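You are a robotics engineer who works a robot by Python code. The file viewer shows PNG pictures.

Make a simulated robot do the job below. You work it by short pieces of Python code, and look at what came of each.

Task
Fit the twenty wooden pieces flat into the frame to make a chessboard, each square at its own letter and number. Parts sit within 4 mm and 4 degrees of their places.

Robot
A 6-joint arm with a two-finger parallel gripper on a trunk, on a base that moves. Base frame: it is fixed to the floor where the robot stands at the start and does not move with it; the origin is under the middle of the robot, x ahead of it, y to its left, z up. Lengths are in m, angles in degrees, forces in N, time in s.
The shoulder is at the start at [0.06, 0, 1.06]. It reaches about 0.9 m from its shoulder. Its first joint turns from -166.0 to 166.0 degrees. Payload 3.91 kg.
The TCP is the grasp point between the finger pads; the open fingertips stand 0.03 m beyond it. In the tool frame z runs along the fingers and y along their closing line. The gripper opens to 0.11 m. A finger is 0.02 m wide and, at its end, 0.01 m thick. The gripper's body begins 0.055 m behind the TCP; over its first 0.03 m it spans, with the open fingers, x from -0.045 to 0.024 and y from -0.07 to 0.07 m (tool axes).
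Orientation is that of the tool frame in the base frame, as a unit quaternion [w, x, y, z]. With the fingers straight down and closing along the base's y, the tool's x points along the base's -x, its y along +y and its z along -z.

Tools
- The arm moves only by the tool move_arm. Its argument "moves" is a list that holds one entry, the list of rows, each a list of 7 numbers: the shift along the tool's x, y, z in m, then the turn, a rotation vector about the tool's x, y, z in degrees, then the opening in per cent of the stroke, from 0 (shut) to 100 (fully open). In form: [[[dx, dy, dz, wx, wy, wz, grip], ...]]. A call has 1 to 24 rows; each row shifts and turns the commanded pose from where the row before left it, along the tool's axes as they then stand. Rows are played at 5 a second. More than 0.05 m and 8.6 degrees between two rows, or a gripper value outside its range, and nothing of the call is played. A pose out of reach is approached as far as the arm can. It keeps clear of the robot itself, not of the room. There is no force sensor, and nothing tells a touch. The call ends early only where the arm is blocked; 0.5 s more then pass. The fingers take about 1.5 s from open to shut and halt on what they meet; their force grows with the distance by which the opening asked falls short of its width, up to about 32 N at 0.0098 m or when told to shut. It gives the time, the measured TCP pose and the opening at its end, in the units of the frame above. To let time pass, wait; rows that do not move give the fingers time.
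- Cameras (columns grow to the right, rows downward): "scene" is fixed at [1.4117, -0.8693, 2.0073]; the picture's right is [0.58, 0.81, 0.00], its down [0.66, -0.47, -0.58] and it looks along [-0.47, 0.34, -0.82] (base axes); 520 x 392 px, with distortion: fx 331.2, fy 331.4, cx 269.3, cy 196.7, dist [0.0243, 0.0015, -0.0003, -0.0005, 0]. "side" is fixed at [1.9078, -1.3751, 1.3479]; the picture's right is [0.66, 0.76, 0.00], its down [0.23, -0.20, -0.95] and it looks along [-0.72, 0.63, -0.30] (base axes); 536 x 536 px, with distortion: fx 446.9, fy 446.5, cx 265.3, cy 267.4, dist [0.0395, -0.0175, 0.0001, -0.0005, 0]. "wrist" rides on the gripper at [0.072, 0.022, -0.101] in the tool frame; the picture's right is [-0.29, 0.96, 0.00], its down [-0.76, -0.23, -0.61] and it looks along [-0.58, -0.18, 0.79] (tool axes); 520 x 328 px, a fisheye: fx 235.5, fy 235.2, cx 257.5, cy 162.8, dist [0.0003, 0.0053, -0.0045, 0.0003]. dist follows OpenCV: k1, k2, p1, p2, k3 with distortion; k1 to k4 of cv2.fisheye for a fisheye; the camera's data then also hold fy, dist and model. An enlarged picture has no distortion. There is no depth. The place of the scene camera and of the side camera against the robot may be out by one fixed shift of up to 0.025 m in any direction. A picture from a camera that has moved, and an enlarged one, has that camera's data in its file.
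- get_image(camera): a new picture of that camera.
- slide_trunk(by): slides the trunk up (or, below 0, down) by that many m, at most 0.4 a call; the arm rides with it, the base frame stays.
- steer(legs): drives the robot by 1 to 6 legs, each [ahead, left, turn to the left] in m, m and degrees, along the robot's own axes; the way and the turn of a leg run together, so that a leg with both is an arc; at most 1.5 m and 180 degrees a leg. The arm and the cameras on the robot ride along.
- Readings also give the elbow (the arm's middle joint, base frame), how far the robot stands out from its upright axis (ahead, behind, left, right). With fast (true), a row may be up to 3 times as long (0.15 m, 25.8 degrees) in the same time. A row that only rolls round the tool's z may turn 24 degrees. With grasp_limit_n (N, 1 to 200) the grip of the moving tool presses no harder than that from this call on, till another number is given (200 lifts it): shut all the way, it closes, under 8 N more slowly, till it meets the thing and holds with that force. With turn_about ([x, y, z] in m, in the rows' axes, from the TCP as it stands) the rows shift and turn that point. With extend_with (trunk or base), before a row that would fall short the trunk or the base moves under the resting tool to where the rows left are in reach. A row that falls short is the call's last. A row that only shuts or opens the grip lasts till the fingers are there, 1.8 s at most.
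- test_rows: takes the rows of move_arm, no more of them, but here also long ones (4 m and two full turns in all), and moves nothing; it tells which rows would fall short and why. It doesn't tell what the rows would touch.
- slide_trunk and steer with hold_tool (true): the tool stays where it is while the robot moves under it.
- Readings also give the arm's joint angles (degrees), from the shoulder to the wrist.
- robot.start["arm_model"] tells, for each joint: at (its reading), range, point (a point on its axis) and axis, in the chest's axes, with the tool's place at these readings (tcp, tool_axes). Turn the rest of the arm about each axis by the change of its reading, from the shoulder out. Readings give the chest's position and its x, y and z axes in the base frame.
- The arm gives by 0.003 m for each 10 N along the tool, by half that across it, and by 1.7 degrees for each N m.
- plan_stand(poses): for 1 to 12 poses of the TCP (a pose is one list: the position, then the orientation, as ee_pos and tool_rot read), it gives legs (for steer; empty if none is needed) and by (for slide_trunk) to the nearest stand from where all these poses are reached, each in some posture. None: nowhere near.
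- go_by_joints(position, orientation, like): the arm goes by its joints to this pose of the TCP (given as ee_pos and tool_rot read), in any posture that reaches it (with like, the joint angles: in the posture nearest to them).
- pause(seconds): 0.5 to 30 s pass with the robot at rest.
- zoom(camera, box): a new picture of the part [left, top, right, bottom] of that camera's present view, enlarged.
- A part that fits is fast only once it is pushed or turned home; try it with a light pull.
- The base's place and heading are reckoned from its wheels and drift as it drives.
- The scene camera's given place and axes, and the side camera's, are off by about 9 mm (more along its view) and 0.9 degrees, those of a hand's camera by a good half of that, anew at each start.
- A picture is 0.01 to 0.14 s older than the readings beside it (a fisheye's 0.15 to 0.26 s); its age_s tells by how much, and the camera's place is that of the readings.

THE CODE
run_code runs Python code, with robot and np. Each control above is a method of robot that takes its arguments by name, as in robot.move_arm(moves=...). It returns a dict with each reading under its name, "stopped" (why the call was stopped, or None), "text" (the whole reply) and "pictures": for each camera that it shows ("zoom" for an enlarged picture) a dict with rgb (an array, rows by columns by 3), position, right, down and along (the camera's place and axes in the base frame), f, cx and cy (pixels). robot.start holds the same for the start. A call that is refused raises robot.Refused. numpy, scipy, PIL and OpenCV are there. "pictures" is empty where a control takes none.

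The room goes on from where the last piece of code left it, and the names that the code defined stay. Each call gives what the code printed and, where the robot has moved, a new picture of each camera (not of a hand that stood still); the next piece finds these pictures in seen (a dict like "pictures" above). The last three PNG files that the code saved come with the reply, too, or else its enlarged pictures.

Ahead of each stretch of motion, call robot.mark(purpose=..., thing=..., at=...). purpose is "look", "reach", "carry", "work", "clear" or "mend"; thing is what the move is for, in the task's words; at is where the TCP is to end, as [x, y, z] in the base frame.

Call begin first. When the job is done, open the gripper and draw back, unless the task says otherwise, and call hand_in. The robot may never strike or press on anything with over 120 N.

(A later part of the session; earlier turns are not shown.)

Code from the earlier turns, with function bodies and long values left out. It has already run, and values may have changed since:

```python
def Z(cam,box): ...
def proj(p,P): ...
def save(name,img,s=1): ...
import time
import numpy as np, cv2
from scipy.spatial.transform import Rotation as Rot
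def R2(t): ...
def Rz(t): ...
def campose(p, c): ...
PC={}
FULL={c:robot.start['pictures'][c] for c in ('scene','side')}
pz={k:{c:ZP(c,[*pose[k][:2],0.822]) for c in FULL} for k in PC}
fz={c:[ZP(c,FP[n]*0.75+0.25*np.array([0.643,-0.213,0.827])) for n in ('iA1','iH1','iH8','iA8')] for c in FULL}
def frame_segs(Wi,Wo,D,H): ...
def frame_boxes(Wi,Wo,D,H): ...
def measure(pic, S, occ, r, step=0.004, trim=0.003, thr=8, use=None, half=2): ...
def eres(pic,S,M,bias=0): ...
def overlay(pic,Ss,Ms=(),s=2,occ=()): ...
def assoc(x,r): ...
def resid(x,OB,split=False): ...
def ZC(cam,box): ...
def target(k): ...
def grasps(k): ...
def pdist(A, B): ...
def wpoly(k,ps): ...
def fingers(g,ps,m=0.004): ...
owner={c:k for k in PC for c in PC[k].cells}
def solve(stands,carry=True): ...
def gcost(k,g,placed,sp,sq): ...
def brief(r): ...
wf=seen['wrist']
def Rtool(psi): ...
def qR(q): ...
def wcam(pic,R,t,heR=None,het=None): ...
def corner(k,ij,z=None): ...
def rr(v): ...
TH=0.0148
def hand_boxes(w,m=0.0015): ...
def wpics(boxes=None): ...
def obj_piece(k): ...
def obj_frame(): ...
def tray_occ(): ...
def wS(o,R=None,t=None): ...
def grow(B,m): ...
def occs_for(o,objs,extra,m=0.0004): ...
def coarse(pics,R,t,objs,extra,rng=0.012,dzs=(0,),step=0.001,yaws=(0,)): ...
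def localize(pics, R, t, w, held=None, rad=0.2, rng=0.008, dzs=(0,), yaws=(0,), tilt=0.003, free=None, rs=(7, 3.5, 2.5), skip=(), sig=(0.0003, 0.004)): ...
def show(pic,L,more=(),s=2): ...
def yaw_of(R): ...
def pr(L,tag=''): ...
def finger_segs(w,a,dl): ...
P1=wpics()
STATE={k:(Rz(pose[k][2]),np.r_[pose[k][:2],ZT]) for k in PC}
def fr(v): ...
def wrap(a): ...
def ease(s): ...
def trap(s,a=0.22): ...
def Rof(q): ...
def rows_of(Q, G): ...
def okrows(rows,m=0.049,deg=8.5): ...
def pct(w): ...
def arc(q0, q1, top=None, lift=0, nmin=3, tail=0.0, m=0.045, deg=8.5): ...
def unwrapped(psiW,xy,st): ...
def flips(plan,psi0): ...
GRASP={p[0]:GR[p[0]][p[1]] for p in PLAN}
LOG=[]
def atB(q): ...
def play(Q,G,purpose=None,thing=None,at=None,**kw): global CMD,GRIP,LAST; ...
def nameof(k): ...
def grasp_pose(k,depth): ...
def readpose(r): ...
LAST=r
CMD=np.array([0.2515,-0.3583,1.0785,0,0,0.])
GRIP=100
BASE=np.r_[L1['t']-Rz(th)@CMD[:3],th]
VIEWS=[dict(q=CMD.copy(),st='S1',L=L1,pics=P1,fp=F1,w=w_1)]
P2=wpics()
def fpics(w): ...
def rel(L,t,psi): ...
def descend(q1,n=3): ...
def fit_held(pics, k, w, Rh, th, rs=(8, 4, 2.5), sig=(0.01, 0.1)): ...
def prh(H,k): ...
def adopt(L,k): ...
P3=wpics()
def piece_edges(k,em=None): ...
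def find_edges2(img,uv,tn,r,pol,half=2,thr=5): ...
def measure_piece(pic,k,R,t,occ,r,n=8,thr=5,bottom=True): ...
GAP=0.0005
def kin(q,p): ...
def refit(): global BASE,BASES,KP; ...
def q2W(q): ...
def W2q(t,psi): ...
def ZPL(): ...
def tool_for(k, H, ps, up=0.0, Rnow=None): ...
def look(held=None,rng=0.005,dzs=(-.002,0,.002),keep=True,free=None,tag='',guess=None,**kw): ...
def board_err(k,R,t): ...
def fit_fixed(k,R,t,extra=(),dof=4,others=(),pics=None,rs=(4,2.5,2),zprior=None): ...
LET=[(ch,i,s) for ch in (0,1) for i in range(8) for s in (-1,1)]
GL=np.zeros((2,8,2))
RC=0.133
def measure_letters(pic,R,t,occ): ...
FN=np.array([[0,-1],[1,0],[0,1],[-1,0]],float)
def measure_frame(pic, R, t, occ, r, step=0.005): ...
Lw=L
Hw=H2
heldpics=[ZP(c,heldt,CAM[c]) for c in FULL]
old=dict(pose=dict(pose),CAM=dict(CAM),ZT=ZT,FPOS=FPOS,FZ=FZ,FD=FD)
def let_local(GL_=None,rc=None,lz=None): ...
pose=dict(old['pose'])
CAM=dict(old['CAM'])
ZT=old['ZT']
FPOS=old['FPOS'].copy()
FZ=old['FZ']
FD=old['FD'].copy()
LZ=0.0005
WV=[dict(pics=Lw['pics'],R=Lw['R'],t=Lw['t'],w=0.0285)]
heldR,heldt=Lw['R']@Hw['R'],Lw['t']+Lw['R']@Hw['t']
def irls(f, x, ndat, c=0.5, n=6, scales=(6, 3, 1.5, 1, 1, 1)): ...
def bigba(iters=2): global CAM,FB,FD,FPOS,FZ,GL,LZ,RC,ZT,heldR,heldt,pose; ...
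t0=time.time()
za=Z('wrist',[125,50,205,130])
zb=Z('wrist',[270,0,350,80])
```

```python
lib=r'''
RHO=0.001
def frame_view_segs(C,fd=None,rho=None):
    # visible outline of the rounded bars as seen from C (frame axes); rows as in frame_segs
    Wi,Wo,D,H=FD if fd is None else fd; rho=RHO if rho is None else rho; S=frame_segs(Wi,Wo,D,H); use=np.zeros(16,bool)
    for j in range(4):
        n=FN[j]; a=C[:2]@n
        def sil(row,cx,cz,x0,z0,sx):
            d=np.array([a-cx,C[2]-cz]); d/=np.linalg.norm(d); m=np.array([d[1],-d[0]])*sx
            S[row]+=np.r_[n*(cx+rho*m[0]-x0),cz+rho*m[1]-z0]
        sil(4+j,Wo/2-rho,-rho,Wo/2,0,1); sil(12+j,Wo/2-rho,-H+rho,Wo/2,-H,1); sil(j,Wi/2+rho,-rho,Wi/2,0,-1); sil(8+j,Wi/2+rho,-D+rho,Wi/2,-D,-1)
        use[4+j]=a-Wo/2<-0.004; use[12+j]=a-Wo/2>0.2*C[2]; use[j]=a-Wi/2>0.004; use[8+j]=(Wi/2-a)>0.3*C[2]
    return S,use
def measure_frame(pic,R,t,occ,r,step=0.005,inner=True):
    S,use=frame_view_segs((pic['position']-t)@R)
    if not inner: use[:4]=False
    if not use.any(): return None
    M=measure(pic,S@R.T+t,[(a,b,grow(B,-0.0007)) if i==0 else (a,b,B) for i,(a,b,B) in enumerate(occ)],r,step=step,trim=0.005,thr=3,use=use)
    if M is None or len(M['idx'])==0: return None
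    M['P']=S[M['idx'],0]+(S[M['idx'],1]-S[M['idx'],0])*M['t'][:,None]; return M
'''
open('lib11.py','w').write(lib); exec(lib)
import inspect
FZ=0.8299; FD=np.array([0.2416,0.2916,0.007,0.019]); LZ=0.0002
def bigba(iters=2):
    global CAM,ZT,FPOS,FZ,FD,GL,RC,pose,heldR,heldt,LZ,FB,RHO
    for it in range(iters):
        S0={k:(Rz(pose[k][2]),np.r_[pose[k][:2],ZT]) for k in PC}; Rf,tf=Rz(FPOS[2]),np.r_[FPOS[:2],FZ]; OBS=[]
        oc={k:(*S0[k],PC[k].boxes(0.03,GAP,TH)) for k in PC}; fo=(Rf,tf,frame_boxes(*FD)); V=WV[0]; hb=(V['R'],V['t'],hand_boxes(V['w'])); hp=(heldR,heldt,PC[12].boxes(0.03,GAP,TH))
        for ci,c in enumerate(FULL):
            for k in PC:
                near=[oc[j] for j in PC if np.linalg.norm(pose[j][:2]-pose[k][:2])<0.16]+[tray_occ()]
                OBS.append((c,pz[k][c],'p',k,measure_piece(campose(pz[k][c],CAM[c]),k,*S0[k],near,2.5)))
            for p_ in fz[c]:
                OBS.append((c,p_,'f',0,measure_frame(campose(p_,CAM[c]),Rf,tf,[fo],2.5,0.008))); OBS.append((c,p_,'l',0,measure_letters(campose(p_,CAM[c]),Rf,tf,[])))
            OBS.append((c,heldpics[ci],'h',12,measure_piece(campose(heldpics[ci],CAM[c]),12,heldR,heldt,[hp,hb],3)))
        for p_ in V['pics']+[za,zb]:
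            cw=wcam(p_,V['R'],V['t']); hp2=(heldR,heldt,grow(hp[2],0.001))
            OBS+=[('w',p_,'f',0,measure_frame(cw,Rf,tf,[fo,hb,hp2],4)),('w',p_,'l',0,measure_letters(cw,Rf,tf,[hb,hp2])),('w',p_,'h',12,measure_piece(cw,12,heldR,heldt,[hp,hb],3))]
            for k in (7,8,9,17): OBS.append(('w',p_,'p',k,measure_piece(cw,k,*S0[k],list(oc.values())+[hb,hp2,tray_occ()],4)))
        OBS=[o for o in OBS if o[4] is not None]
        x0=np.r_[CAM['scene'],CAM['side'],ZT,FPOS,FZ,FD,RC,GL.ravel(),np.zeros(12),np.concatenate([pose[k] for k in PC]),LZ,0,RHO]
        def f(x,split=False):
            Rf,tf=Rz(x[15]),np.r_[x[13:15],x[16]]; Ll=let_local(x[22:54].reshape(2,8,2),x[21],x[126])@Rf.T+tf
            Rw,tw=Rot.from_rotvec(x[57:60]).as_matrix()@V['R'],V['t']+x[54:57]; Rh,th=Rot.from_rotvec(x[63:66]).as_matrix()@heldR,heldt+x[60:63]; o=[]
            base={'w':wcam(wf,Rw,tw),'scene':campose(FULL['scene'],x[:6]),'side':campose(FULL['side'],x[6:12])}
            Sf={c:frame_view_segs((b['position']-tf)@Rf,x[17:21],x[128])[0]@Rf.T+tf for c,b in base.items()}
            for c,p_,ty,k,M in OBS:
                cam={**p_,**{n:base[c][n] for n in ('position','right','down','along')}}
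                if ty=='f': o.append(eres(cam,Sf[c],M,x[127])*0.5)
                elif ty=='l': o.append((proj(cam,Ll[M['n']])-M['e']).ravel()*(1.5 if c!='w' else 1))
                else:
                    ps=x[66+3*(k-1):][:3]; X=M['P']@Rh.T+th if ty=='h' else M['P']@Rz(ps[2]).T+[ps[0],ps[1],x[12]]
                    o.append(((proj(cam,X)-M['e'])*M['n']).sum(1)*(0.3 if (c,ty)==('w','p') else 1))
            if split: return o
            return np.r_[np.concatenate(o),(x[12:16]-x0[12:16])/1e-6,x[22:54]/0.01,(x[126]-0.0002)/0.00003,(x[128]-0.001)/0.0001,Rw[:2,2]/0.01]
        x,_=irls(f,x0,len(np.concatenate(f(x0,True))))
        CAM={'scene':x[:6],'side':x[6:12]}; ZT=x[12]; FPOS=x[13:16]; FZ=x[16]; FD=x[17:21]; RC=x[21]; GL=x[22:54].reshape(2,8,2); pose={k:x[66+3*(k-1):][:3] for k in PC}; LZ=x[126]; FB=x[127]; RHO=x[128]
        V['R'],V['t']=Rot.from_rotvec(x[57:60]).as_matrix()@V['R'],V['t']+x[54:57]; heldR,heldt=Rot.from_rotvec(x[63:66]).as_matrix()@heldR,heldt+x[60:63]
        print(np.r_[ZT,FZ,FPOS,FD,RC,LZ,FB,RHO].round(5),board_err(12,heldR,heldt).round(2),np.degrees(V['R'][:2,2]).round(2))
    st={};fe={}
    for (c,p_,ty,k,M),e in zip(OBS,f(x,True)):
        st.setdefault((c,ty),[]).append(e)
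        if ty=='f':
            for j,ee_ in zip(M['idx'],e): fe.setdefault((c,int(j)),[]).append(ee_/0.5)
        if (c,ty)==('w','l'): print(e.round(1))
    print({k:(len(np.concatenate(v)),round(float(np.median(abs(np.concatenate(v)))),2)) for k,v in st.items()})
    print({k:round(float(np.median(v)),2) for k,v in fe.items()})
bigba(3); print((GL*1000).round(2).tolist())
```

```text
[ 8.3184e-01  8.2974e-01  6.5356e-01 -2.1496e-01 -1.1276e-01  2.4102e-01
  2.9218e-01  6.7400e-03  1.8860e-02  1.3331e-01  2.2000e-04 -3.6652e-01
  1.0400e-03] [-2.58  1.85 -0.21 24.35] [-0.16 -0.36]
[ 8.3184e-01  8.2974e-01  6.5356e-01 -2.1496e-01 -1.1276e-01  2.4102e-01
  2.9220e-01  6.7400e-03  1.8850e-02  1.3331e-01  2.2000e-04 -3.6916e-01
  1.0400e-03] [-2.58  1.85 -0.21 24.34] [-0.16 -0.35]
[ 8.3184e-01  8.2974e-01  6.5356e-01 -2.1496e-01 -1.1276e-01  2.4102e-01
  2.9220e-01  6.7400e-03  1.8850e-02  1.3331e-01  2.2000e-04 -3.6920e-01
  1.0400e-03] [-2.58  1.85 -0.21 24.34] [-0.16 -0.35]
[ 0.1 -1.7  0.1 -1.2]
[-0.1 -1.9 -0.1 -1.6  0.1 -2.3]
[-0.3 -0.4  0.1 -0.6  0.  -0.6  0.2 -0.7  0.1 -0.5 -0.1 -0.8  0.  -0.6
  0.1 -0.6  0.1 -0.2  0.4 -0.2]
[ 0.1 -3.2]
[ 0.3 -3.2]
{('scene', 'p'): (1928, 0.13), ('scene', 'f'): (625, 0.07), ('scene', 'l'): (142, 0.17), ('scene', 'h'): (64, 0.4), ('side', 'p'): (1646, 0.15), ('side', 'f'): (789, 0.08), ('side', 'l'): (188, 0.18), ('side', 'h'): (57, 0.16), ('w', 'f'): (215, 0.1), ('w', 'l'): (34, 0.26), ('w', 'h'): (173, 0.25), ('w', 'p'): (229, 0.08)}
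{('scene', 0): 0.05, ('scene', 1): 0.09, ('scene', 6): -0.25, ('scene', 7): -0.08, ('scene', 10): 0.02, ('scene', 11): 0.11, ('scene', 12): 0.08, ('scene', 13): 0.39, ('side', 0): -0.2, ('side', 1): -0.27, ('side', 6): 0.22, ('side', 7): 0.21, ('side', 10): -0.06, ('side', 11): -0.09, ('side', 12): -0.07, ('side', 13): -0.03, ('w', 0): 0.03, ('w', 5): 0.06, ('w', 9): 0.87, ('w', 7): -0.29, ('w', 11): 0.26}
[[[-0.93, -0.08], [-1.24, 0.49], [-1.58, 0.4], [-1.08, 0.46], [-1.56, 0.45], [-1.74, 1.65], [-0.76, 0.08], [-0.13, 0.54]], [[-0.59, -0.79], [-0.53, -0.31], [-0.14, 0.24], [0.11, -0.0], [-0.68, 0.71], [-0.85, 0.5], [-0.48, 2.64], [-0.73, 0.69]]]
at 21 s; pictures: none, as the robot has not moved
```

```python
lib=r'''
def localize(pics,R,t,w,held=None,rad=0.2,rng=0.008,dzs=(0,),yaws=(0,),tilt=0.003,free=None,rs=(7,3.5,2.5),skip=(),sig=(0.00025,0.003)):
    objs=[obj_piece(k) for k in PC if (held is None or k!=held[0]) and k not in skip and np.linalg.norm(STATE[k][1][:2]-t[:2])<rad]
    if np.linalg.norm(FPOS[:2]-t[:2])<rad+0.12: objs.append(obj_frame())
    def extra(R,t):
        e=[(R,t,hand_boxes(w)),tray_occ()]
        if held is not None: e.append((R@held[1],t+R@held[2],grow(PC[held[0]].boxes(0.03,GAP,TH),0.001)))
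        return e
    R0=R.copy()
    if rng>0: R,t=coarse(pics,R,t,objs,extra(R,t),rng,dzs,yaws=yaws)
    base=[(o['R'].copy(),o['t'].copy()) for o in objs]; pi=[i for i,o in enumerate(objs) if o['k']>0]
    sg=np.array([[(free or {}).get(objs[i]['k'],sig)[j] for j in (0,0,1)] for i in pi]).reshape(-1,3)
    v=np.zeros(6+3*len(pi)); Rb,tb=R.copy(),t.copy(); LL_=let_local()
    def un(v):
        P=list(base)
        for n,i in enumerate(pi): d=v[6+3*n:9+3*n]; P[i]=(Rz(d[2])@base[i][0],base[i][1]+[d[0],d[1],0])
        return Rot.from_rotvec(v[3:6]).as_matrix()@Rb,tb+v[:3],P
    for r in rs:
        R,t,P=un(v)
        for o,(a,b) in zip(objs,P): o['R'],o['t']=a,b
        OB=[];OL=[]
        for ip,p in enumerate(pics):
            c=wcam(p,R,t)
            for i,o in enumerate(objs):
                oc=occs_for(o,objs,extra(R,t))
                if o['k']: M=measure_piece(c,o['k'],o['R'],o['t'],oc,r,bottom=o['k'] not in PLACED or True)
                else:
                    M=measure_frame(c,o['R'],o['t'],[oc[0]]+[(a,b,grow(B,0.001)) for a,b,B in oc[1:]],r,0.005); ML=measure_letters(c,o['R'],o['t'],oc[1:])
                    if ML is not None: OL.append((ip,LL_[ML['n']]@o['R'].T+o['t'],ML))
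                if M is not None: OB.append((ip,i,M))
        def f(v,split=False):
            R,t,P=un(v); cs=[wcam(p,R,t) for p in pics]
            o=[((proj(cs[ip],M['P']@P[i][0].T+P[i][1])-M['e'])*M['n']).sum(1) for ip,i,M in OB]
            ol=[(proj(cs[ip],X)-ML['e']).ravel() for ip,X,ML in OL]
            if split: return o,ol
            return np.r_[np.concatenate([e*(0.5 if objs[i]['k'] else 0.3) for e,(ip,i,M) in zip(o,OB)]+[e*0.5 for e in ol]),(R[:2,2]-R0[:2,2])/tilt,(v[6:].reshape(-1,3)/sg).ravel()]
        v,J=irls(f,v,len(f(v))-2-3*len(pi),c=0.35,scales=(4,2,1) if r==rs[0] else (1.5,1))
    R,t,P=un(v); e,el=f(v,True); ea=np.concatenate(e); cnt={}
    for (ip,i,M),ee_ in zip(OB,e): cnt[objs[i]['k']]=cnt.get(objs[i]['k'],0)+int((abs(ee_)<1.2).sum())
    for o,(a,b) in zip(objs,P): o['R'],o['t']=a,b
    return dict(R=R,t=t,n=len(ea),med=np.median(abs(ea)),inl=np.mean(abs(ea)<1.2),objs=objs,cnt=cnt,d={objs[i]['k']:v[6+3*n:9+3*n] for n,i in enumerate(pi)},OB=OB,OL=OL,el=el,extra=extra(R,t),sd=np.sqrt(np.diag(np.linalg.inv(J.T@J)))[:6])
'''
open('lib12.py','w').write(lib); exec(lib)
PLACED=[]
STATE={k:(Rz(pose[k][2]),np.r_[pose[k][:2],ZT]) for k in PC}
for V,P,ww in zip(VIEWS[:3],(P1,P2,P3),(0.11,0.04,0.0285)):
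    Ln=localize(P,V['L']['R'],V['L']['t'],ww,rng=0.002,rad=0.45 if ww>0.1 else 0.2,free={12:(0.001,0.01)}); pr(Ln); V['L']=dict(R=Ln['R'],t=Ln['t'])
k=12; H=Hw
L=localize(Lw['pics'],WV[0]['R'],WV[0]['t'],0.0285,held=(k,H['R'],H['t']),rng=0,rad=0.3); pr(L); print(board_err(k,L['R']@H['R'],L['t']+L['R']@H['t']).round(2),(L['sd']*1000).round(2))
VIEWS[3]['L']=dict(R=L['R'],t=L['t']); refit()
def off_target(k,du,dv,dth=0): T=target(k); return np.r_[T[:2]+R2(T[2])@[du,dv],T[2]+dth]
t,psi=tool_for(k,H,off_target(k,-0.0001,0.0001),-0.0003,L['R']); q1=rel(L,t,psi); print(((q1-CMD)*1000).round(2))
Q=[CMD.copy()]
for a,b in ((0.7,0.25),(1,0.5),(1,0.7),(1,0.88),(1,1)):
    q=CMD+(q1-CMD)*a; q[2]=CMD[2]+(q1[2]-CMD[2])*b; Q.append(q)
r=play(Q,0,'carry',nameof(k))
L=look(held=(k,H['R'],H['t']),rng=0.002,dzs=(-.001,0,.001),rad=0.3,keep=False)
H2=fit_held(L['pics'],k,r['grip_width'],H['R'],H['t']); prh(H2,k); print(board_err(k,L['R']@H2['R'],L['t']+L['R']@H2['t']).round(2))
Ff=fit_fixed(k,L['R']@H2['R'],L['t']+L['R']@H2['t'],[(L['R'],L['t'],hand_boxes(0.0285)),(Rz(FPOS[2]),np.r_[FPOS[:2],FZ],grow(frame_boxes(*FD)[:4],0.001))]); print(board_err(k,Ff['R'],Ff['t']).round(2),Ff['n'],Ff['med'])
za=Z('wrist',[140,40,270,170]); save('a.png',za['rgb'].astype(float)**0.7*5.2,1.6)
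```

```text
t [1293.  -676.7 1088.3] yaw 91.49 tilt [-0.19 -0.12] n 1034 med 0.11 inl 0.99
 t [1372.2 -369.9  886.4] yaw 174.97 tilt [0.16 0.04] n 830 med 0.17 inl 0.99
 t [1376.1 -369.3  854.6] yaw 174.49 tilt [-0.   -0.22] n 686 med 0.18 inl 1.00
 t [ 717.  -296.4  884.8] yaw 83.11 tilt [-0.13 -0.29] n 308 med 0.29 inl 0.94
[-2.73  1.54 -0.4  24.49] [0.17 0.16 0.13 1.97 0.73 0.88]
[ -1.84  -2.26 -24.79   6.93   0.     0.  ]
 miss [-0.5  1.3  1.5] -0.09 deg tilt [-0.16 -0.  ] n 163 med 0.58 inl 0.79
held: grip point [-0.62 -0.11 22.59] depth 7.4 tilt [-1.32  2.62] yaw 0.31 n 215 med 0.10 inl 0.98
[-0.9   1.47 -0.42  2.07]
[2.06 0.85 0.37 5.25] [48, 43] 0.24628768225455527
at 22 s; pictures: scene, wrist, side, a.png
```

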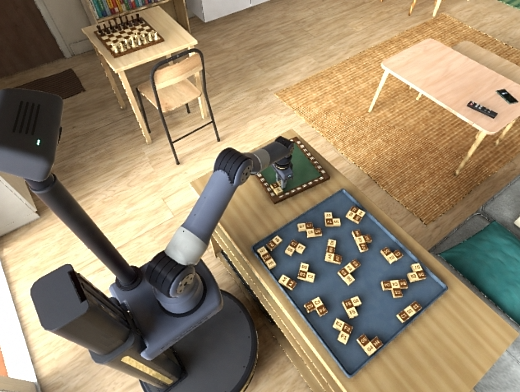

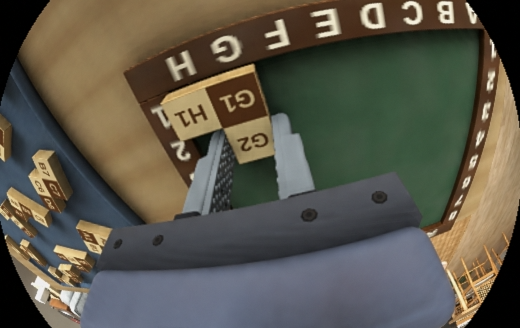

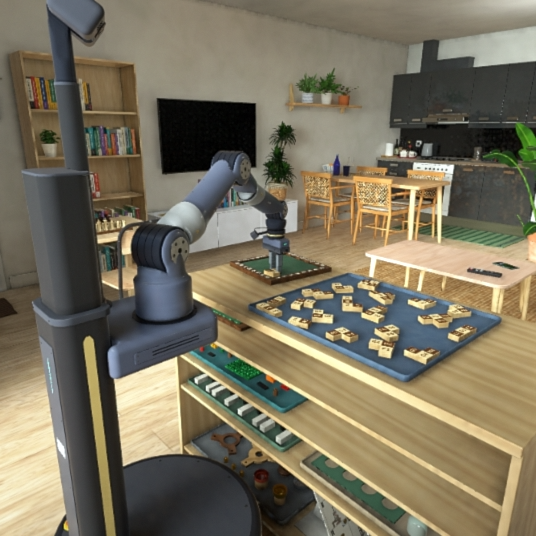

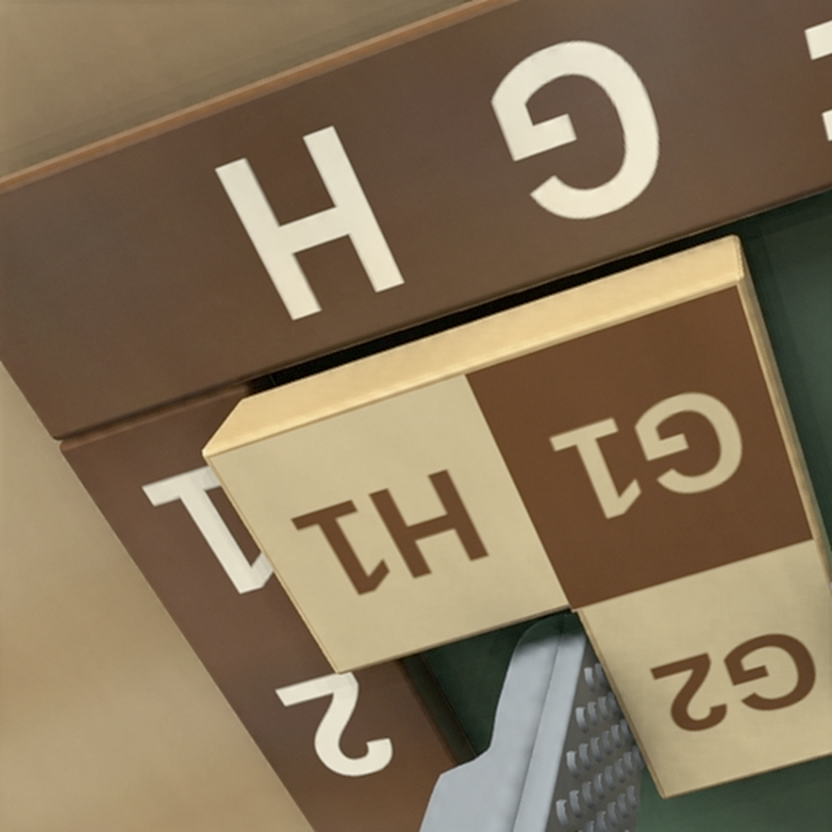

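```python
brief(r)
for e in LOG[-3:]:
    Rr,tr=readpose(e['r']); print('read-cmd',((tr-e['q'][:3])*1000).round(1),np.degrees(Rot.from_matrix(Rr@Rof(e['q']).T).as_rotvec()).round(2))
Rp,tp=q2W(CMD)
Lb=localize(L['pics'],Rp,tp,0.0285,held=(k,H2['R'],H2['t']),rng=0.005,dzs=np.arange(-1,7)*0.001,rad=0.3,tilt=0.01); pr(Lb); print((Lb['t']-tp)*1000,board_err(k,Lb['R']@H2['R'],Lb['t']+Lb['R']@H2['t']).round(2),Lb['cnt'],[e.round(1) for e in Lb['el']])
fo=(Rz(FPOS[2]),np.r_[FPOS[:2],FZ],grow(frame_boxes(*FD)[:4],0.001))
Ff=fit_fixed(k,Lb['R']@H2['R'],Lb['t']+Lb['R']@H2['t'],[(Lb['R'],Lb['t'],hand_boxes(0.0285)),fo],dof=6); print(board_err(k,Ff['R'],Ff['t']).round(2),np.degrees(Ff['R'][:2,2]),Ff['n'],Ff['med'])
for c in Ff['pics']:
    ML=measure_letters(c,Rz(FPOS[2]),np.r_[FPOS[:2],FZ],[(Lb['R'],Lb['t'],hand_boxes(0.0285))]); print((proj(c,let_local()[ML['n']]@Rz(FPOS[2]).T+np.r_[FPOS[:2],FZ])-ML['e']).round(1).tolist())
save('a.png',np.hstack([overlay(c,[wS(obj_frame())],[M],s=4)[500:1300,600:1500] for c,M in Ff['OB']]))
```

```text
{'time': 22.0, 'ee_pos': [0.7332, -0.3096, 0.8538], 'tool_rot': [0.002, -0.668, 0.744, -0.002], 'grip_width': 0.0289, 'joint angles': [-18.9, 67.5, 0.0, 47.2, -0.4, 65.4, 26.9], 'robot x, y, heading': [0.9497, -0.9503, 91.5], 'chest position': [0.9494, -0.9485, 1.0587], 'stopped': None}
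read-cmd [-1.3  0.3 -0.4] [ 0.13  0.22 -0.1 ]
read-cmd [ 1.7 -0.2  1. ] [ 0.    0.   -0.05]
read-cmd [ 2.6 -0.7  4.4] [-0.32  0.03  0.2 ]
 t [ 721.2 -297.4  865. ] yaw 83.56 tilt [ 0.18 -0.37] n 261 med 0.34 inl 0.96
[1.65754891 0.88589343 4.96088385] [ 1.49  1.16 -0.32  5.68] {0: 144, 7: 17, 8: 90} [array([-0.1, -1. ,  0.1, -0.4]), array([-0.3, -1.5, -0.1, -1.1, -0.2, -1.7]), array([-0.1, -0.5,  0.1, -0.6, -0. , -0.6,  0.2, -0.5, -0.1, -0.3,  0. ,
       -0.4,  0.2, -1. ,  0.2, -0.8,  0.1, -0.6,  0.1, -0.3])]
[1.48 0.67 0.11 5.14] [-3.43549233  2.89798669] [50, 48] 0.07263323790487147
[[0.2, -0.2], [0.2, -0.2], [0.4, 0.1], [0.2, -0.2], [0.3, 0.1], [0.4, -0.2], [0.6, -0.2], [0.2, -0.6], [0.1, -0.3], [0.3, -0.3], [0.2, -0.3], [0.4, -0.3], [0.5, -0.3], [0.4, -0.4]]
[[0.0, 0.1], [0.1, 0.1], [0.0, 0.2], [0.2, 0.2], [-0.0, 0.2], [0.2, 0.1], [0.1, 0.3], [0.3, 0.2], [0.1, 0.3], [0.1, 0.2], [-0.2, 0.3], [0.3, 0.2], [0.9, 0.1], [-0.2, 0.1], [-0.2, 0.0], [-0.1, 0.2], [-0.4, 0.2], [-0.0, 0.2], [-0.3, 0.2], [0.1, 0.3], [-0.1, 0.2], [-0.0, 0.2], [-0.0, 0.1], [0.1, 0.2]]
at 22 s; pictures: a.png
```

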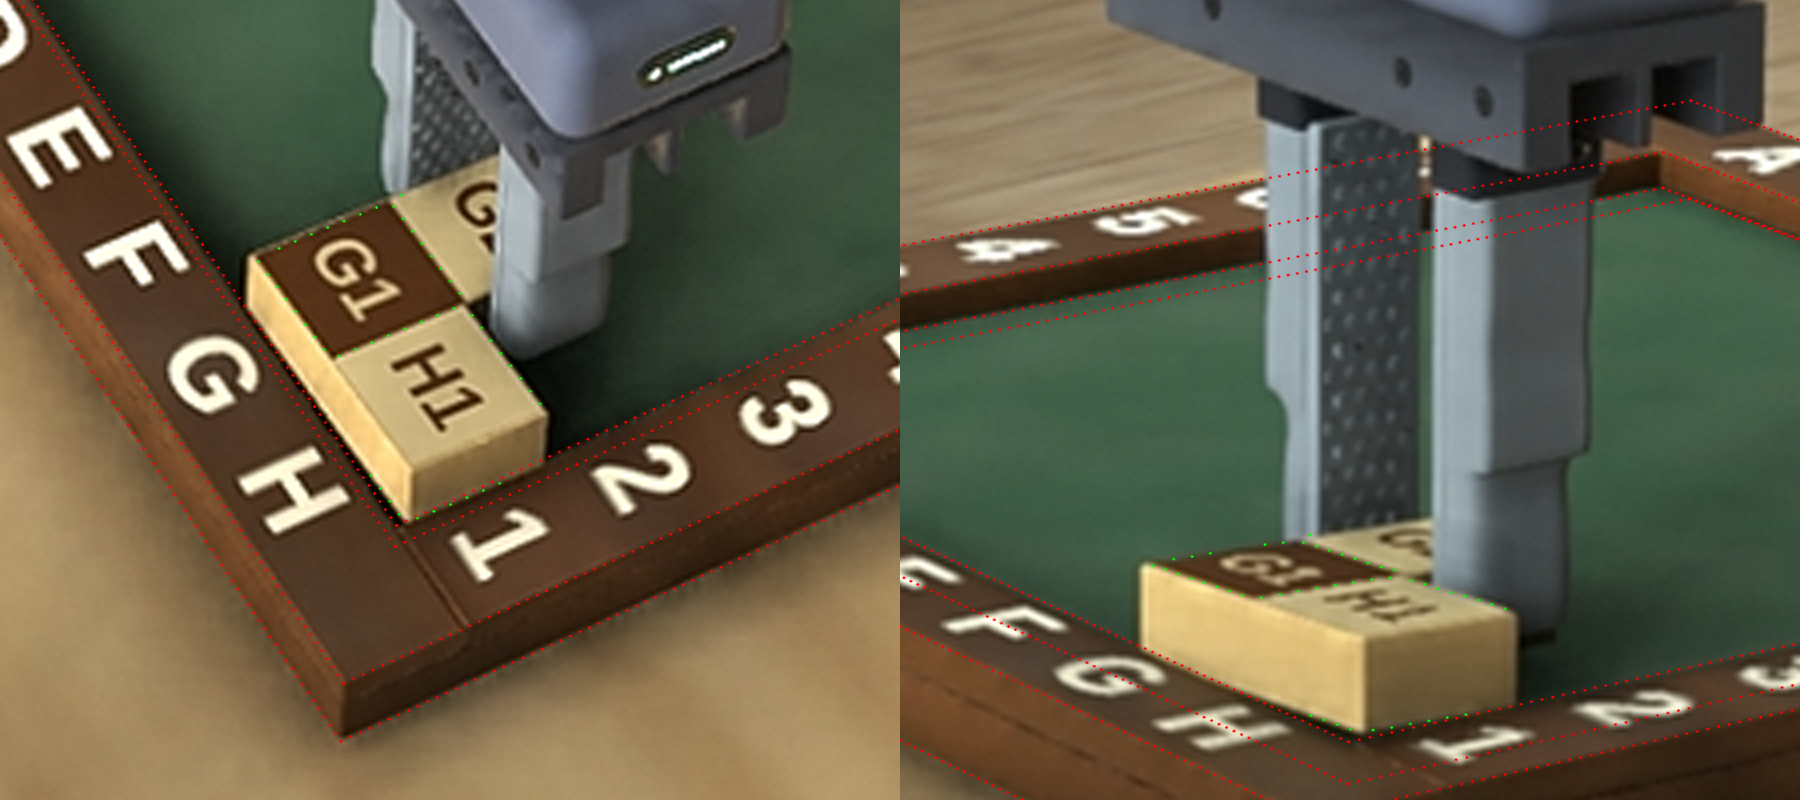

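```python
q1=CMD.copy(); q1[2]+=0.0105
r=play([CMD.copy(),(CMD+q1)/2,q1],0,'mend',nameof(k)); brief(r)
Rr,tr=readpose(r); print('read-cmd',((tr-CMD[:3])*1000).round(1),np.degrees(Rot.from_matrix(Rr@Rof(CMD).T).as_rotvec()).round(2))
L=look(held=(k,H['R'],H['t']),rng=0.004,dzs=(-.002,-.001,0,.001,.002),rad=0.3,keep=False)
H2=fit_held(L['pics'],k,r['grip_width'],H['R'],H['t']); prh(H2,k); print(board_err(k,L['R']@H2['R'],L['t']+L['R']@H2['t']).round(2))
Ff=fit_fixed(k,L['R']@H2['R'],L['t']+L['R']@H2['t'],[(L['R'],L['t'],hand_boxes(0.0285)),fo],dof=6); print(board_err(k,Ff['R'],Ff['t']).round(2),np.degrees(Ff['R'][:2,2]),Ff['n'],Ff['med'])
save('a.png',np.zeros((8,8,3)))
```

```text
{'time': 22.8, 'ee_pos': [0.734, -0.3117, 0.8609], 'tool_rot': [0.0, -0.667, 0.745, 0.0], 'grip_width': 0.0289, 'joint angles': [-18.7, 66.5, 0.0, 47.8, 0.0, 65.6, 26.6], 'robot x, y, heading': [0.9497, -0.9503, 91.5], 'chest position': [0.9494, -0.9483, 1.0586], 'stopped': None}
read-cmd [ 0.5 -1.5  1. ] [0.   0.   0.04]
 miss [ 2.3 -0.1 -2. ] 0.08 deg tilt [-0.08 -0.15] n 260 med 0.35 inl 0.99
held: grip point [-0.73 -0.05 22.46] depth 7.5 tilt [-2.42  3.71] yaw 0.03 n 215 med 0.17 inl 0.93
[ 2.15  0.51 -0.01  9.82]
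[ 2.22 -0.28  0.18 11.85] [-3.19189991  3.01734812] [64, 60] 0.050733584617060325
at 23 s; pictures: scene, wrist, side, a.png
```

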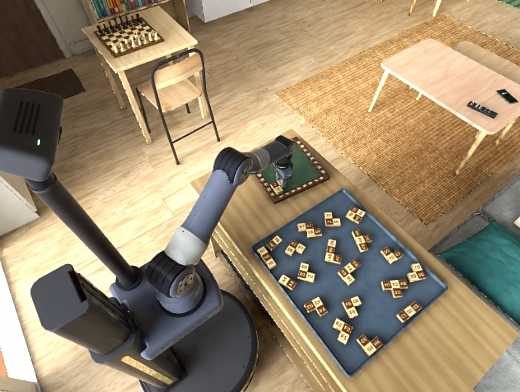

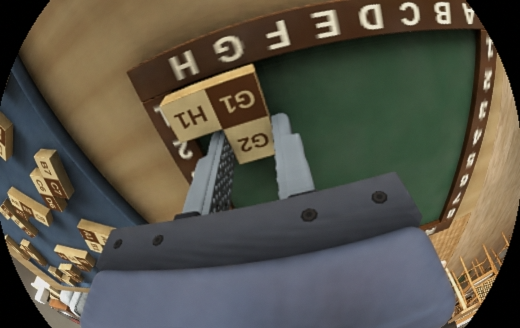

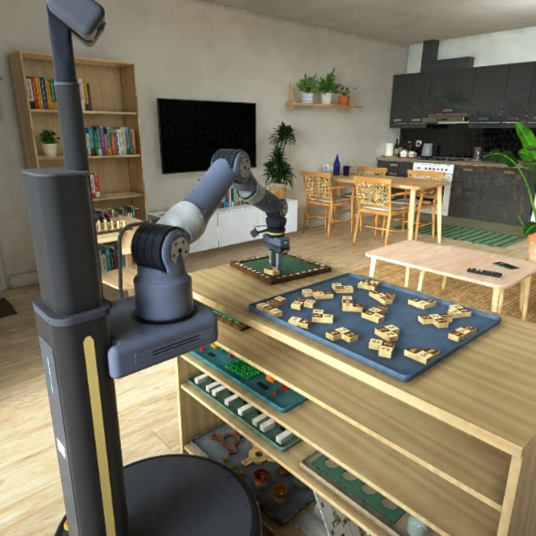

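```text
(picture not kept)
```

```python
print([p['age_s'] for p in L['pics']],[p['age_s'] for p in Ff['pics']])
def both(k,H,tag=''):
    L=look(held=(k,H['R'],H['t']),rng=0.004,dzs=(-.002,-.001,0,.001,.002),rad=0.3,keep=False,tag=tag)
    H2=fit_held(L['pics'],k,LAST['grip_width'],H['R'],H['t']); prh(H2,k); print(' wrist',board_err(k,L['R']@H2['R'],L['t']+L['R']@H2['t']).round(2),[p['age_s'] for p in L['pics']])
    Ff=fit_fixed(k,L['R']@H2['R'],L['t']+L['R']@H2['t'],[(L['R'],L['t'],hand_boxes(LAST['grip_width'])),fo],dof=6); print(' fixed',board_err(k,Ff['R'],Ff['t']).round(2),np.degrees(Ff['R'][:2,2]).round(2),Ff['n'],round(Ff['med'],2))
    return L,H2,Ff
L,H3,Ff=both(k,H2,'again')
gi=robot.get_image(camera='wrist'); print({a:b for a,b in gi.items() if a!='pictures'})
save('a.png',np.zeros((8,8,3)))
```

```text
[0.205, 0.205, 0.205, 0.205, 0.205] [0.076, 0.048]
again miss [ 2.3 -0.1 -2. ] 0.08 deg tilt [-0.08 -0.15] n 260 med 0.35 inl 0.98
held: grip point [-0.73 -0.05 22.47] depth 7.5 tilt [-2.43  3.76] yaw 0.04 n 215 med 0.16 inl 0.93
 wrist [ 2.15  0.5  -0.02  9.82] [0.205, 0.205, 0.205, 0.205, 0.205]
 fixed [ 2.19 -0.29  0.21 11.85] [-3.17  2.99] [64, 62] 0.06
{'stopped': None, 'text': 'taken', 'taken': ''}
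at 23 s; pictures: a.png
```

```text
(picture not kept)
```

```python
r=robot.pause(seconds=0.5); LAST=r; brief(r)
Rr,tr=readpose(r); print('read-cmd',((tr-CMD[:3])*1000).round(1))
L,H3,Ff=both(k,H2,'settled')
save('a.png',np.zeros((8,8,3)))
```

```text
{'time': 23.3, 'ee_pos': [0.7339, -0.3115, 0.8611], 'tool_rot': [0.0, -0.667, 0.745, 0.0], 'grip_width': 0.0289, 'joint angles': [-18.7, 66.5, 0.0, 47.8, 0.0, 65.6, 26.6], 'robot x, y, heading': [0.9497, -0.9503, 91.5], 'chest position': [0.9494, -0.9482, 1.0586], 'stopped': None}
read-cmd [ 0.7 -1.4  1.2]
settled miss [ 2.  -0.3  0. ] 0.11 deg tilt [-0.05 -0.13] n 270 med 0.51 inl 0.93
held: grip point [-0.72 -0.05 22.44] depth 7.6 tilt [-2.52  3.85] yaw 0.04 n 211 med 0.13 inl 0.94
 wrist [ 1.92  0.3   0.   11.9 ] [0.18, 0.18, 0.18, 0.18, 0.18]
 fixed [ 2.15 -0.03  0.21 12.13] [-3.17  3.  ] [64, 61] 0.06
at 23 s; pictures: scene, wrist, side, a.png
```

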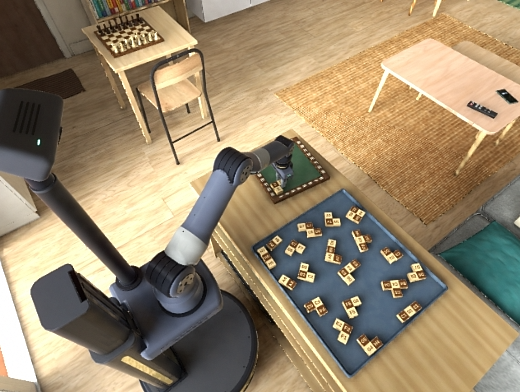

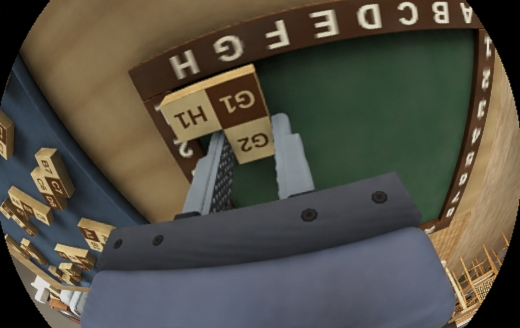

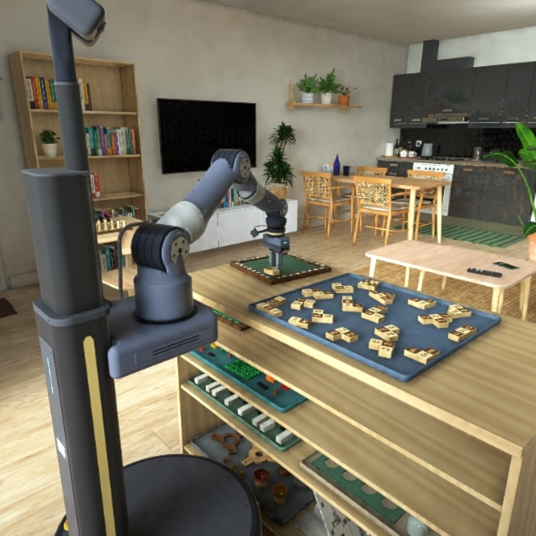

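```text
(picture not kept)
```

```python
VIEWS[3]=dict(q=CMD.copy(),st='S1',L=dict(R=L['R'],t=L['t'])); refit()
def bottom(H): return dict(R=H['R'],t=H['t']-H['R'][:,2]*TH+np.array([0,0,-TH]))
H=H3; Hb=bottom(H)
t,psi=tool_for(k,Hb,off_target(k,-0.0003,0.0003),0.0105,L['R']); q1=rel(L,t,psi); print(((q1-CMD)*1000).round(2))
r=play([CMD.copy(),q1,q1,q1],0,'mend',nameof(k)); print(r['time'])
L,H3,Ff=both(k,H,'shifted'); print('bottom',board_err(k,Ff['R'],Ff['t']-Ff['R'][:,2]*TH).round(2))
save('a.png',np.zeros((8,8,3)))
```

```text
[ 1.09  3.09 -1.44 -0.05  0.    0.  ]
23.9
shifted miss [-0.1  0.6  0.5] -0.02 deg tilt [-0.04 -0.13] n 282 med 0.52 inl 0.89
held: grip point [-0.71 -0.05 22.43] depth 7.6 tilt [-2.55  3.9 ] yaw 0.04 n 214 med 0.12 inl 0.99
 wrist [-1.43  1.52 -0.04 10.96] [0.184, 0.184, 0.184, 0.184, 0.184]
 fixed [-1.28  1.16  0.14 10.99] [-3.2   2.97] [64, 60] 0.07
bottom [-0.37  0.49  0.14 -3.76]
at 24 s; pictures: scene, wrist, side, a.png
```

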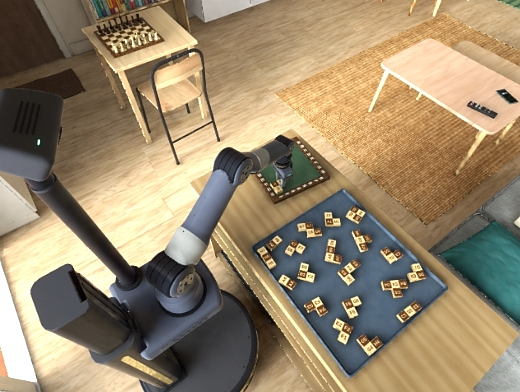

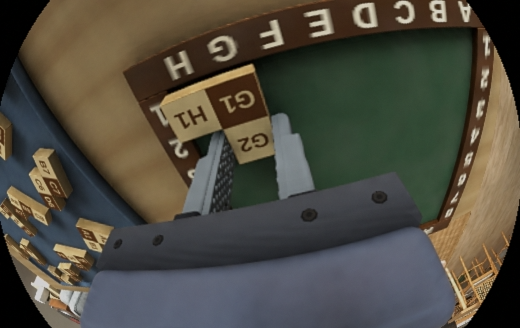

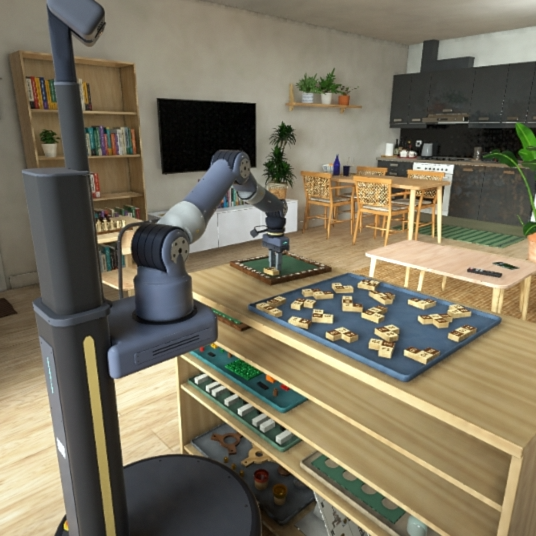

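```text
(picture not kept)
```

```python
def shift(du,dv,dz,dth=0):
    q=CMD.copy(); q[:2]+=R2(FPOS[2]-BASE[3])@[du,dv]; q[2]+=dz; q[3]+=dth; return q
qa=shift(0,-0.0002,-0.0045); q1=shift(0.0002,-0.0005,-0.0092)
r=play([CMD.copy(),qa,q1,q1,q1],0,'carry',nameof(k))
L,H3,Ff=both(k,H3,'down'); eb=board_err(k,Ff['R'],Ff['t']-Ff['R'][:,2]*TH); print('bottom',eb.round(2))
if Ff['t'][2]-ZPL()<0.003 and abs(eb[:2]).max()<1:
    r=play([CMD.copy(),CMD.copy(),CMD.copy(),CMD.copy()],pct(0.029+0.008),'clear',nameof(k)); brief(r)
    STATE[k]=(Rz(FPOS[2]),np.r_[target(k)[:2],ZPL()]); PLACED.append(k)
    L=look(rng=0.002,dzs=(-.001,0,.001),free={k:(0.002,0.03)},keep=False); adopt(L,k); print(board_err(k,*STATE[k]).round(2))
    Ff=fit_fixed(k,*STATE[k],[(L['R'],L['t'],hand_boxes(LAST['grip_width'])),fo],dof=6); print(' fixed',board_err(k,Ff['R'],Ff['t']).round(2),np.degrees(Ff['R'][:2,2]).round(2),Ff['n'],round(Ff['med'],2))
za=Z('wrist',[140,40,290,190]); save('a.png',za['rgb'].astype(float)**0.7*5.2,1.4)
```

```text
down miss [-0.1  0.5  1.6] 0.05 deg tilt [-0.16 -0.11] n 255 med 0.40 inl 0.95
held: grip point [-0.76 -0.1  22.45] depth 7.6 tilt [-2.44  3.82] yaw 0.05 n 213 med 0.13 inl 1.00
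 wrist [-1.21  0.9   0.02  2.77] [0.181, 0.181, 0.181, 0.181, 0.181]
 fixed [-1.03  0.71  0.17  2.93] [-3.07  3.14] [40, 37] 0.1
bottom [ -0.15  -0.     0.17 -11.83]
{'time': 26.0, 'ee_pos': [0.7311, -0.3098, 0.8499], 'tool_rot': [0.0, -0.667, 0.745, 0.0], 'grip_width': 0.0367, 'joint angles': [-19.0, 67.8, 0.0, 47.0, 0.0, 65.1, 26.8], 'robot x, y, heading': [0.9497, -0.9503, 91.5], 'chest position': [0.9493, -0.9482, 1.0586], 'stopped': None}
 miss [-0.2  0.7  0.4] -0.05 deg tilt [-0.04 -0.07] n 306 med 0.32 inl 0.93
[-0.59  0.56 -0.12  0.  ]
 fixed [-0.54  0.53  0.12  0.24] [-0.06  0.17] [45, 41] 0.07
at 26 s; pictures: scene, wrist, side, a.png
```

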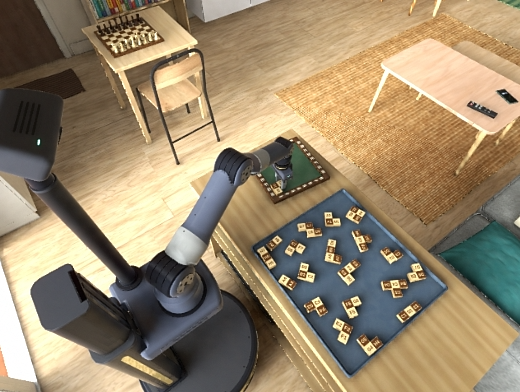

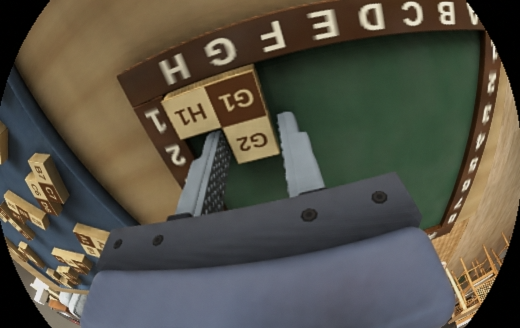

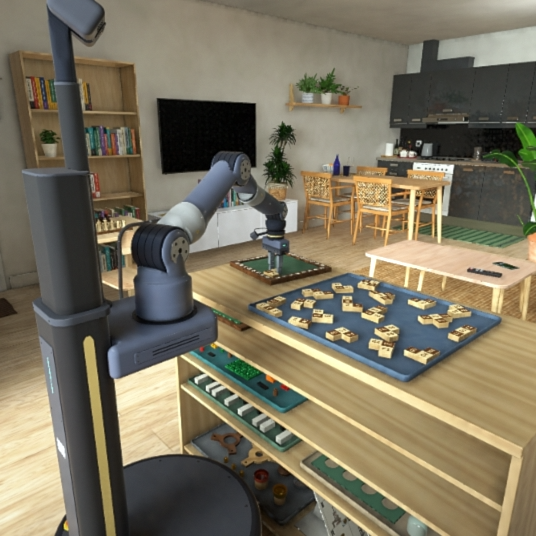

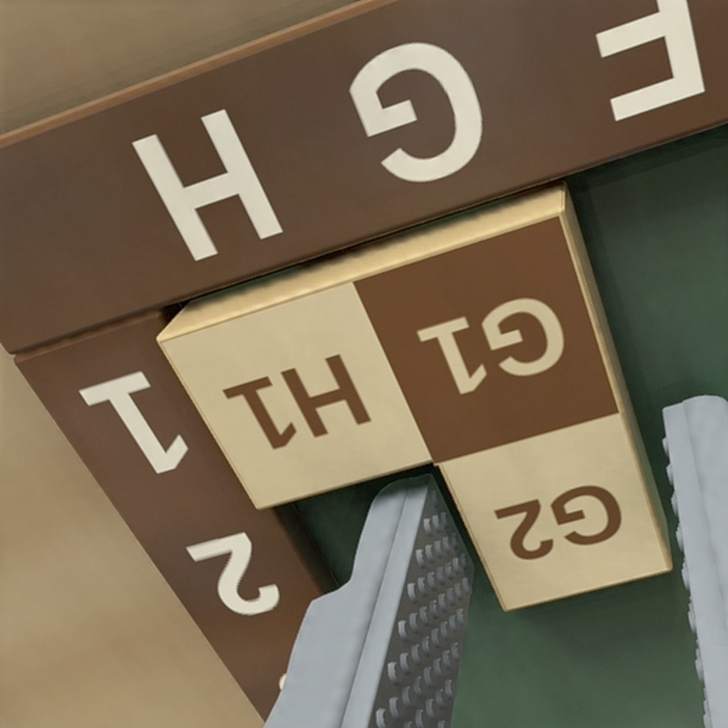

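```python
lib=r'''
from scipy.optimize import minimize
PAIRS=[]
for k_ in PC:
    for (i,j) in PC[k_].cells:
        for n in ((1,0),(0,1),(-1,0),(0,-1)):
            o=owner.get((i+n[0],j+n[1]),0)
            if o==k_ or (o and o<k_): continue
            for s_ in (-1,1): PAIRS.append((k_,o,np.array(n,float),(np.array([i+.5,j+.5])+0.5*np.array(n)+0.48*s_*np.array([-n[1],n[0]]))*30))
GA=np.zeros((len(PAIRS),63)); G0=np.array([1.0 if p[1] else 1.05 for p in PAIRS]); PA=np.array([p[0] for p in PAIRS]); PB=np.array([p[1] for p in PAIRS])
for m,(a,b,n,X) in enumerate(PAIRS):
    for kk,sg in ((a,-1),(b,1)):
        if kk: d=X-PC[kk].c*30; GA[m,3*kk:3*kk+3]=sg*np.r_[n,np.radians(1)*(n[1]*d[0]-n[0]*d[1])]
def offsets():
    x=np.zeros(63)
    for j in PLACED: x[3*j:3*j+3]=board_err(j,*STATE[j])[:3]
    return x
def plan_spot(k,drop=False,verbose=True):
    x=offsets(); done=np.array([0]+PLACED); mine=((PA==k)&np.isin(PB,done))|((PB==k)&np.isin(PA,done)); todo=[j for j in PC if j not in PLACED]
    later=~mine&(np.isin(PA,todo)|np.isin(PB,todo)); ix=np.concatenate([np.arange(3*j,3*j+3) for j in todo]); ik=np.arange(3*k,3*k+3)
    def c1(v):
        y=x.copy(); y[ix]=v; g=G0+GA@y; wk=((PA==k)|(PB==k))
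        return (np.exp(-(g[mine]-(0.45 if not drop else 1.2))/0.2).sum()*0.25+np.exp(-(g[later]-1)/0.45).sum()+0.35*(v**2).sum()+40*y[3*k+2]**2)
    v=minimize(c1,np.zeros(len(ix)),method='L-BFGS-B').x; y=x.copy(); y[ix]=v; fin=y[ik].copy()
    def c2(u):
        z=y.copy(); z[ik]=u; g=G0+GA@z; return np.exp(-(g[mine]-1)/0.3).sum()+0.25*((u-fin)[:2]**2).sum()+10*(u[2]-fin[2])**2
    ins=minimize(c2,fin,method='L-BFGS-B').x
    if drop: fin=ins.copy()
    if verbose: print('enter',ins.round(2),'least gap %.2f'%min_gap(k,ins),'| end',fin.round(2),'least gap %.2f'%min_gap(k,fin))
    return ins,fin
def min_gap(k,u):
    x=offsets(); x[3*k:3*k+3]=u[:3]; done=np.array([0]+[j for j in PLACED if j!=k]); mine=((PA==k)&np.isin(PB,done))|((PB==k)&np.isin(PA,done))
    return (G0+GA@x)[mine].min() if mine.any() else 9.0
def spot(k,u): return off_target(k,u[0]/1000,u[1]/1000,np.radians(u[2]))
def settle():
    global LAST
    LAST=robot.pause(seconds=0.5)
def frame_occ(): return (Rz(FPOS[2]),np.r_[FPOS[:2],FZ],grow(frame_boxes(*FD)[:4],0.001))
def fixed_check(k,R,t,L,dof=4):
    ex=[(L['R'],L['t'],hand_boxes(LAST['grip_width'])),frame_occ()]+[(*STATE[j],grow(PC[j].boxes(0.03,GAP,TH),0.0006)) for j in PLACED if j!=k]
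    try:
        F=fit_fixed(k,R,t,ex,dof=dof,rs=(2.5,2)); print('  fixed cams',board_err(k,F['R'],F['t']).round(2),F['n'],'med %.2f'%F['med']); return F
    except Exception as e: print('  fixed cams: no view')
def do_reach(k,first_lift=(0.008,0.018),top=None):
    t,psi=grasp_pose(k,-0.016); q1=W2q(t,psi); lift=list(first_lift)
    Q=arc(CMD,q1,top=(max(CMD[2]+0.045,q1[2]+0.02) if top is None else top) if lift else None,lift=lift,m=0.048)
    G=[GRIP]*len(lift)+[pct(GRASP[k]['w']+0.009)]*(len(Q)-1-len(lift))
    if abs(G[-1]-GRIP)<3: G=[GRIP]*(len(Q)-1)
    play(Q,G,'reach',nameof(k)); settle()
    L=look(tag='above piece'); adopt(L,k); return L
def do_grip(k,L,depth):
    t,psi=grasp_pose(k,depth); q1=rel(L,t,psi); Q=descend(q1)+[q1,q1]
    r=play(Q,[GRIP]*4+[0],'reach',nameof(k),grasp_limit_n=FORCE)
    L=look(tag='gripped',rng=0.002,dzs=(-.001,0,.001),free={k:(0.002,0.03)},keep=False); adopt(L,k)
    H=fit_held(L['pics'],k,r['grip_width'],L['R'].T@STATE[k][0],L['R'].T@(STATE[k][1]-L['t']),sig=(0.001,0.005)); prh(H,k); print('  width',r['grip_width'])
    assert abs(r['grip_width']-GRASP[k]['w'])<0.002
    return H
def held_look(k,H,tag,**kw):
    L=look(held=(k,H['R'],H['t']),tag=tag,**kw); H2=fit_held(L['pics'],k,LAST['grip_width'],H['R'],H['t'],rs=(5,2.5),sig=(0.002,0.012)); prh(H2,k)
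    R,t=L['R']@H2['R'],L['t']+L['R']@H2['t']; e=board_err(k,R,t); eb=board_err(k,R,t-R[:,2]*TH); print('  piece at',e.round(2),'gap under it %.2f'%min_gap(k,eb)); L['e']=e; L['eb']=eb; L['piece']=(R,t)
    return L,H2
def do_carry(k,H,ins,up=0.0205):
    t,psi=tool_for(k,H,spot(k,ins),up); q1=W2q(t,psi)
    Q=arc(CMD,q1,top=CMD[2]+0.052,lift=[0.008,0.018],m=0.048); print('rows',len(Q)-1,'reach %.3f'%np.hypot(q1[0]-.06,q1[1]))
    play(Q,0,'carry',nameof(k)); settle()
    return held_look(k,H,'above place',rng=0.004)
FORCE=16
'''
open('lib13.py','w').write(lib); exec(lib)
k=13; ins,fin=plan_spot(k)
L=do_reach(k); H=do_grip(k,L,0.006)
L,H=do_carry(k,H,ins); fixed_check(k,*L['piece'],L)
save('a.png',np.hstack([show(p,L,s=1.2) for p in L['pics'][:2]]))
```

```text
enter [-0.74  0.27  0.01] least gap 1.78 | end [0.22 0.27 0.02] least gap 0.82
above piece miss [-0.2 -0.5 -0.1] -0.26 deg tilt [-0.05 -0.01] n 324 med 0.15 inl 0.95
gripped miss [ 0.3  0.6 -0.6] 0.16 deg tilt [-0.01  0.03] n 235 med 0.14 inl 0.98
held: grip point [-0.32 -0.27 23.49] depth 6.5 tilt [ 0.01 -0.03] yaw -0.11 n 266 med 0.16 inl 0.98
  width 0.0588
rows 22 reach 0.670
above place miss [-0.1  0.1  1.1] -0.07 deg tilt [-0.11 -0.11] n 227 med 0.56 inl 0.89
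held: grip point [-0.37 -0.36 23.62] depth 6.4 tilt [ 0.13 -0.03] yaw -0.11 n 265 med 0.13 inl 1.00
  piece at [-0.83  0.32 -0.06 21.43] gap under it 1.91
  fixed cams [-0.61  0.27 -0.1  21.3 ] [46, 57] med 0.08
at 40 s; pictures: scene, wrist, side, a.png
```

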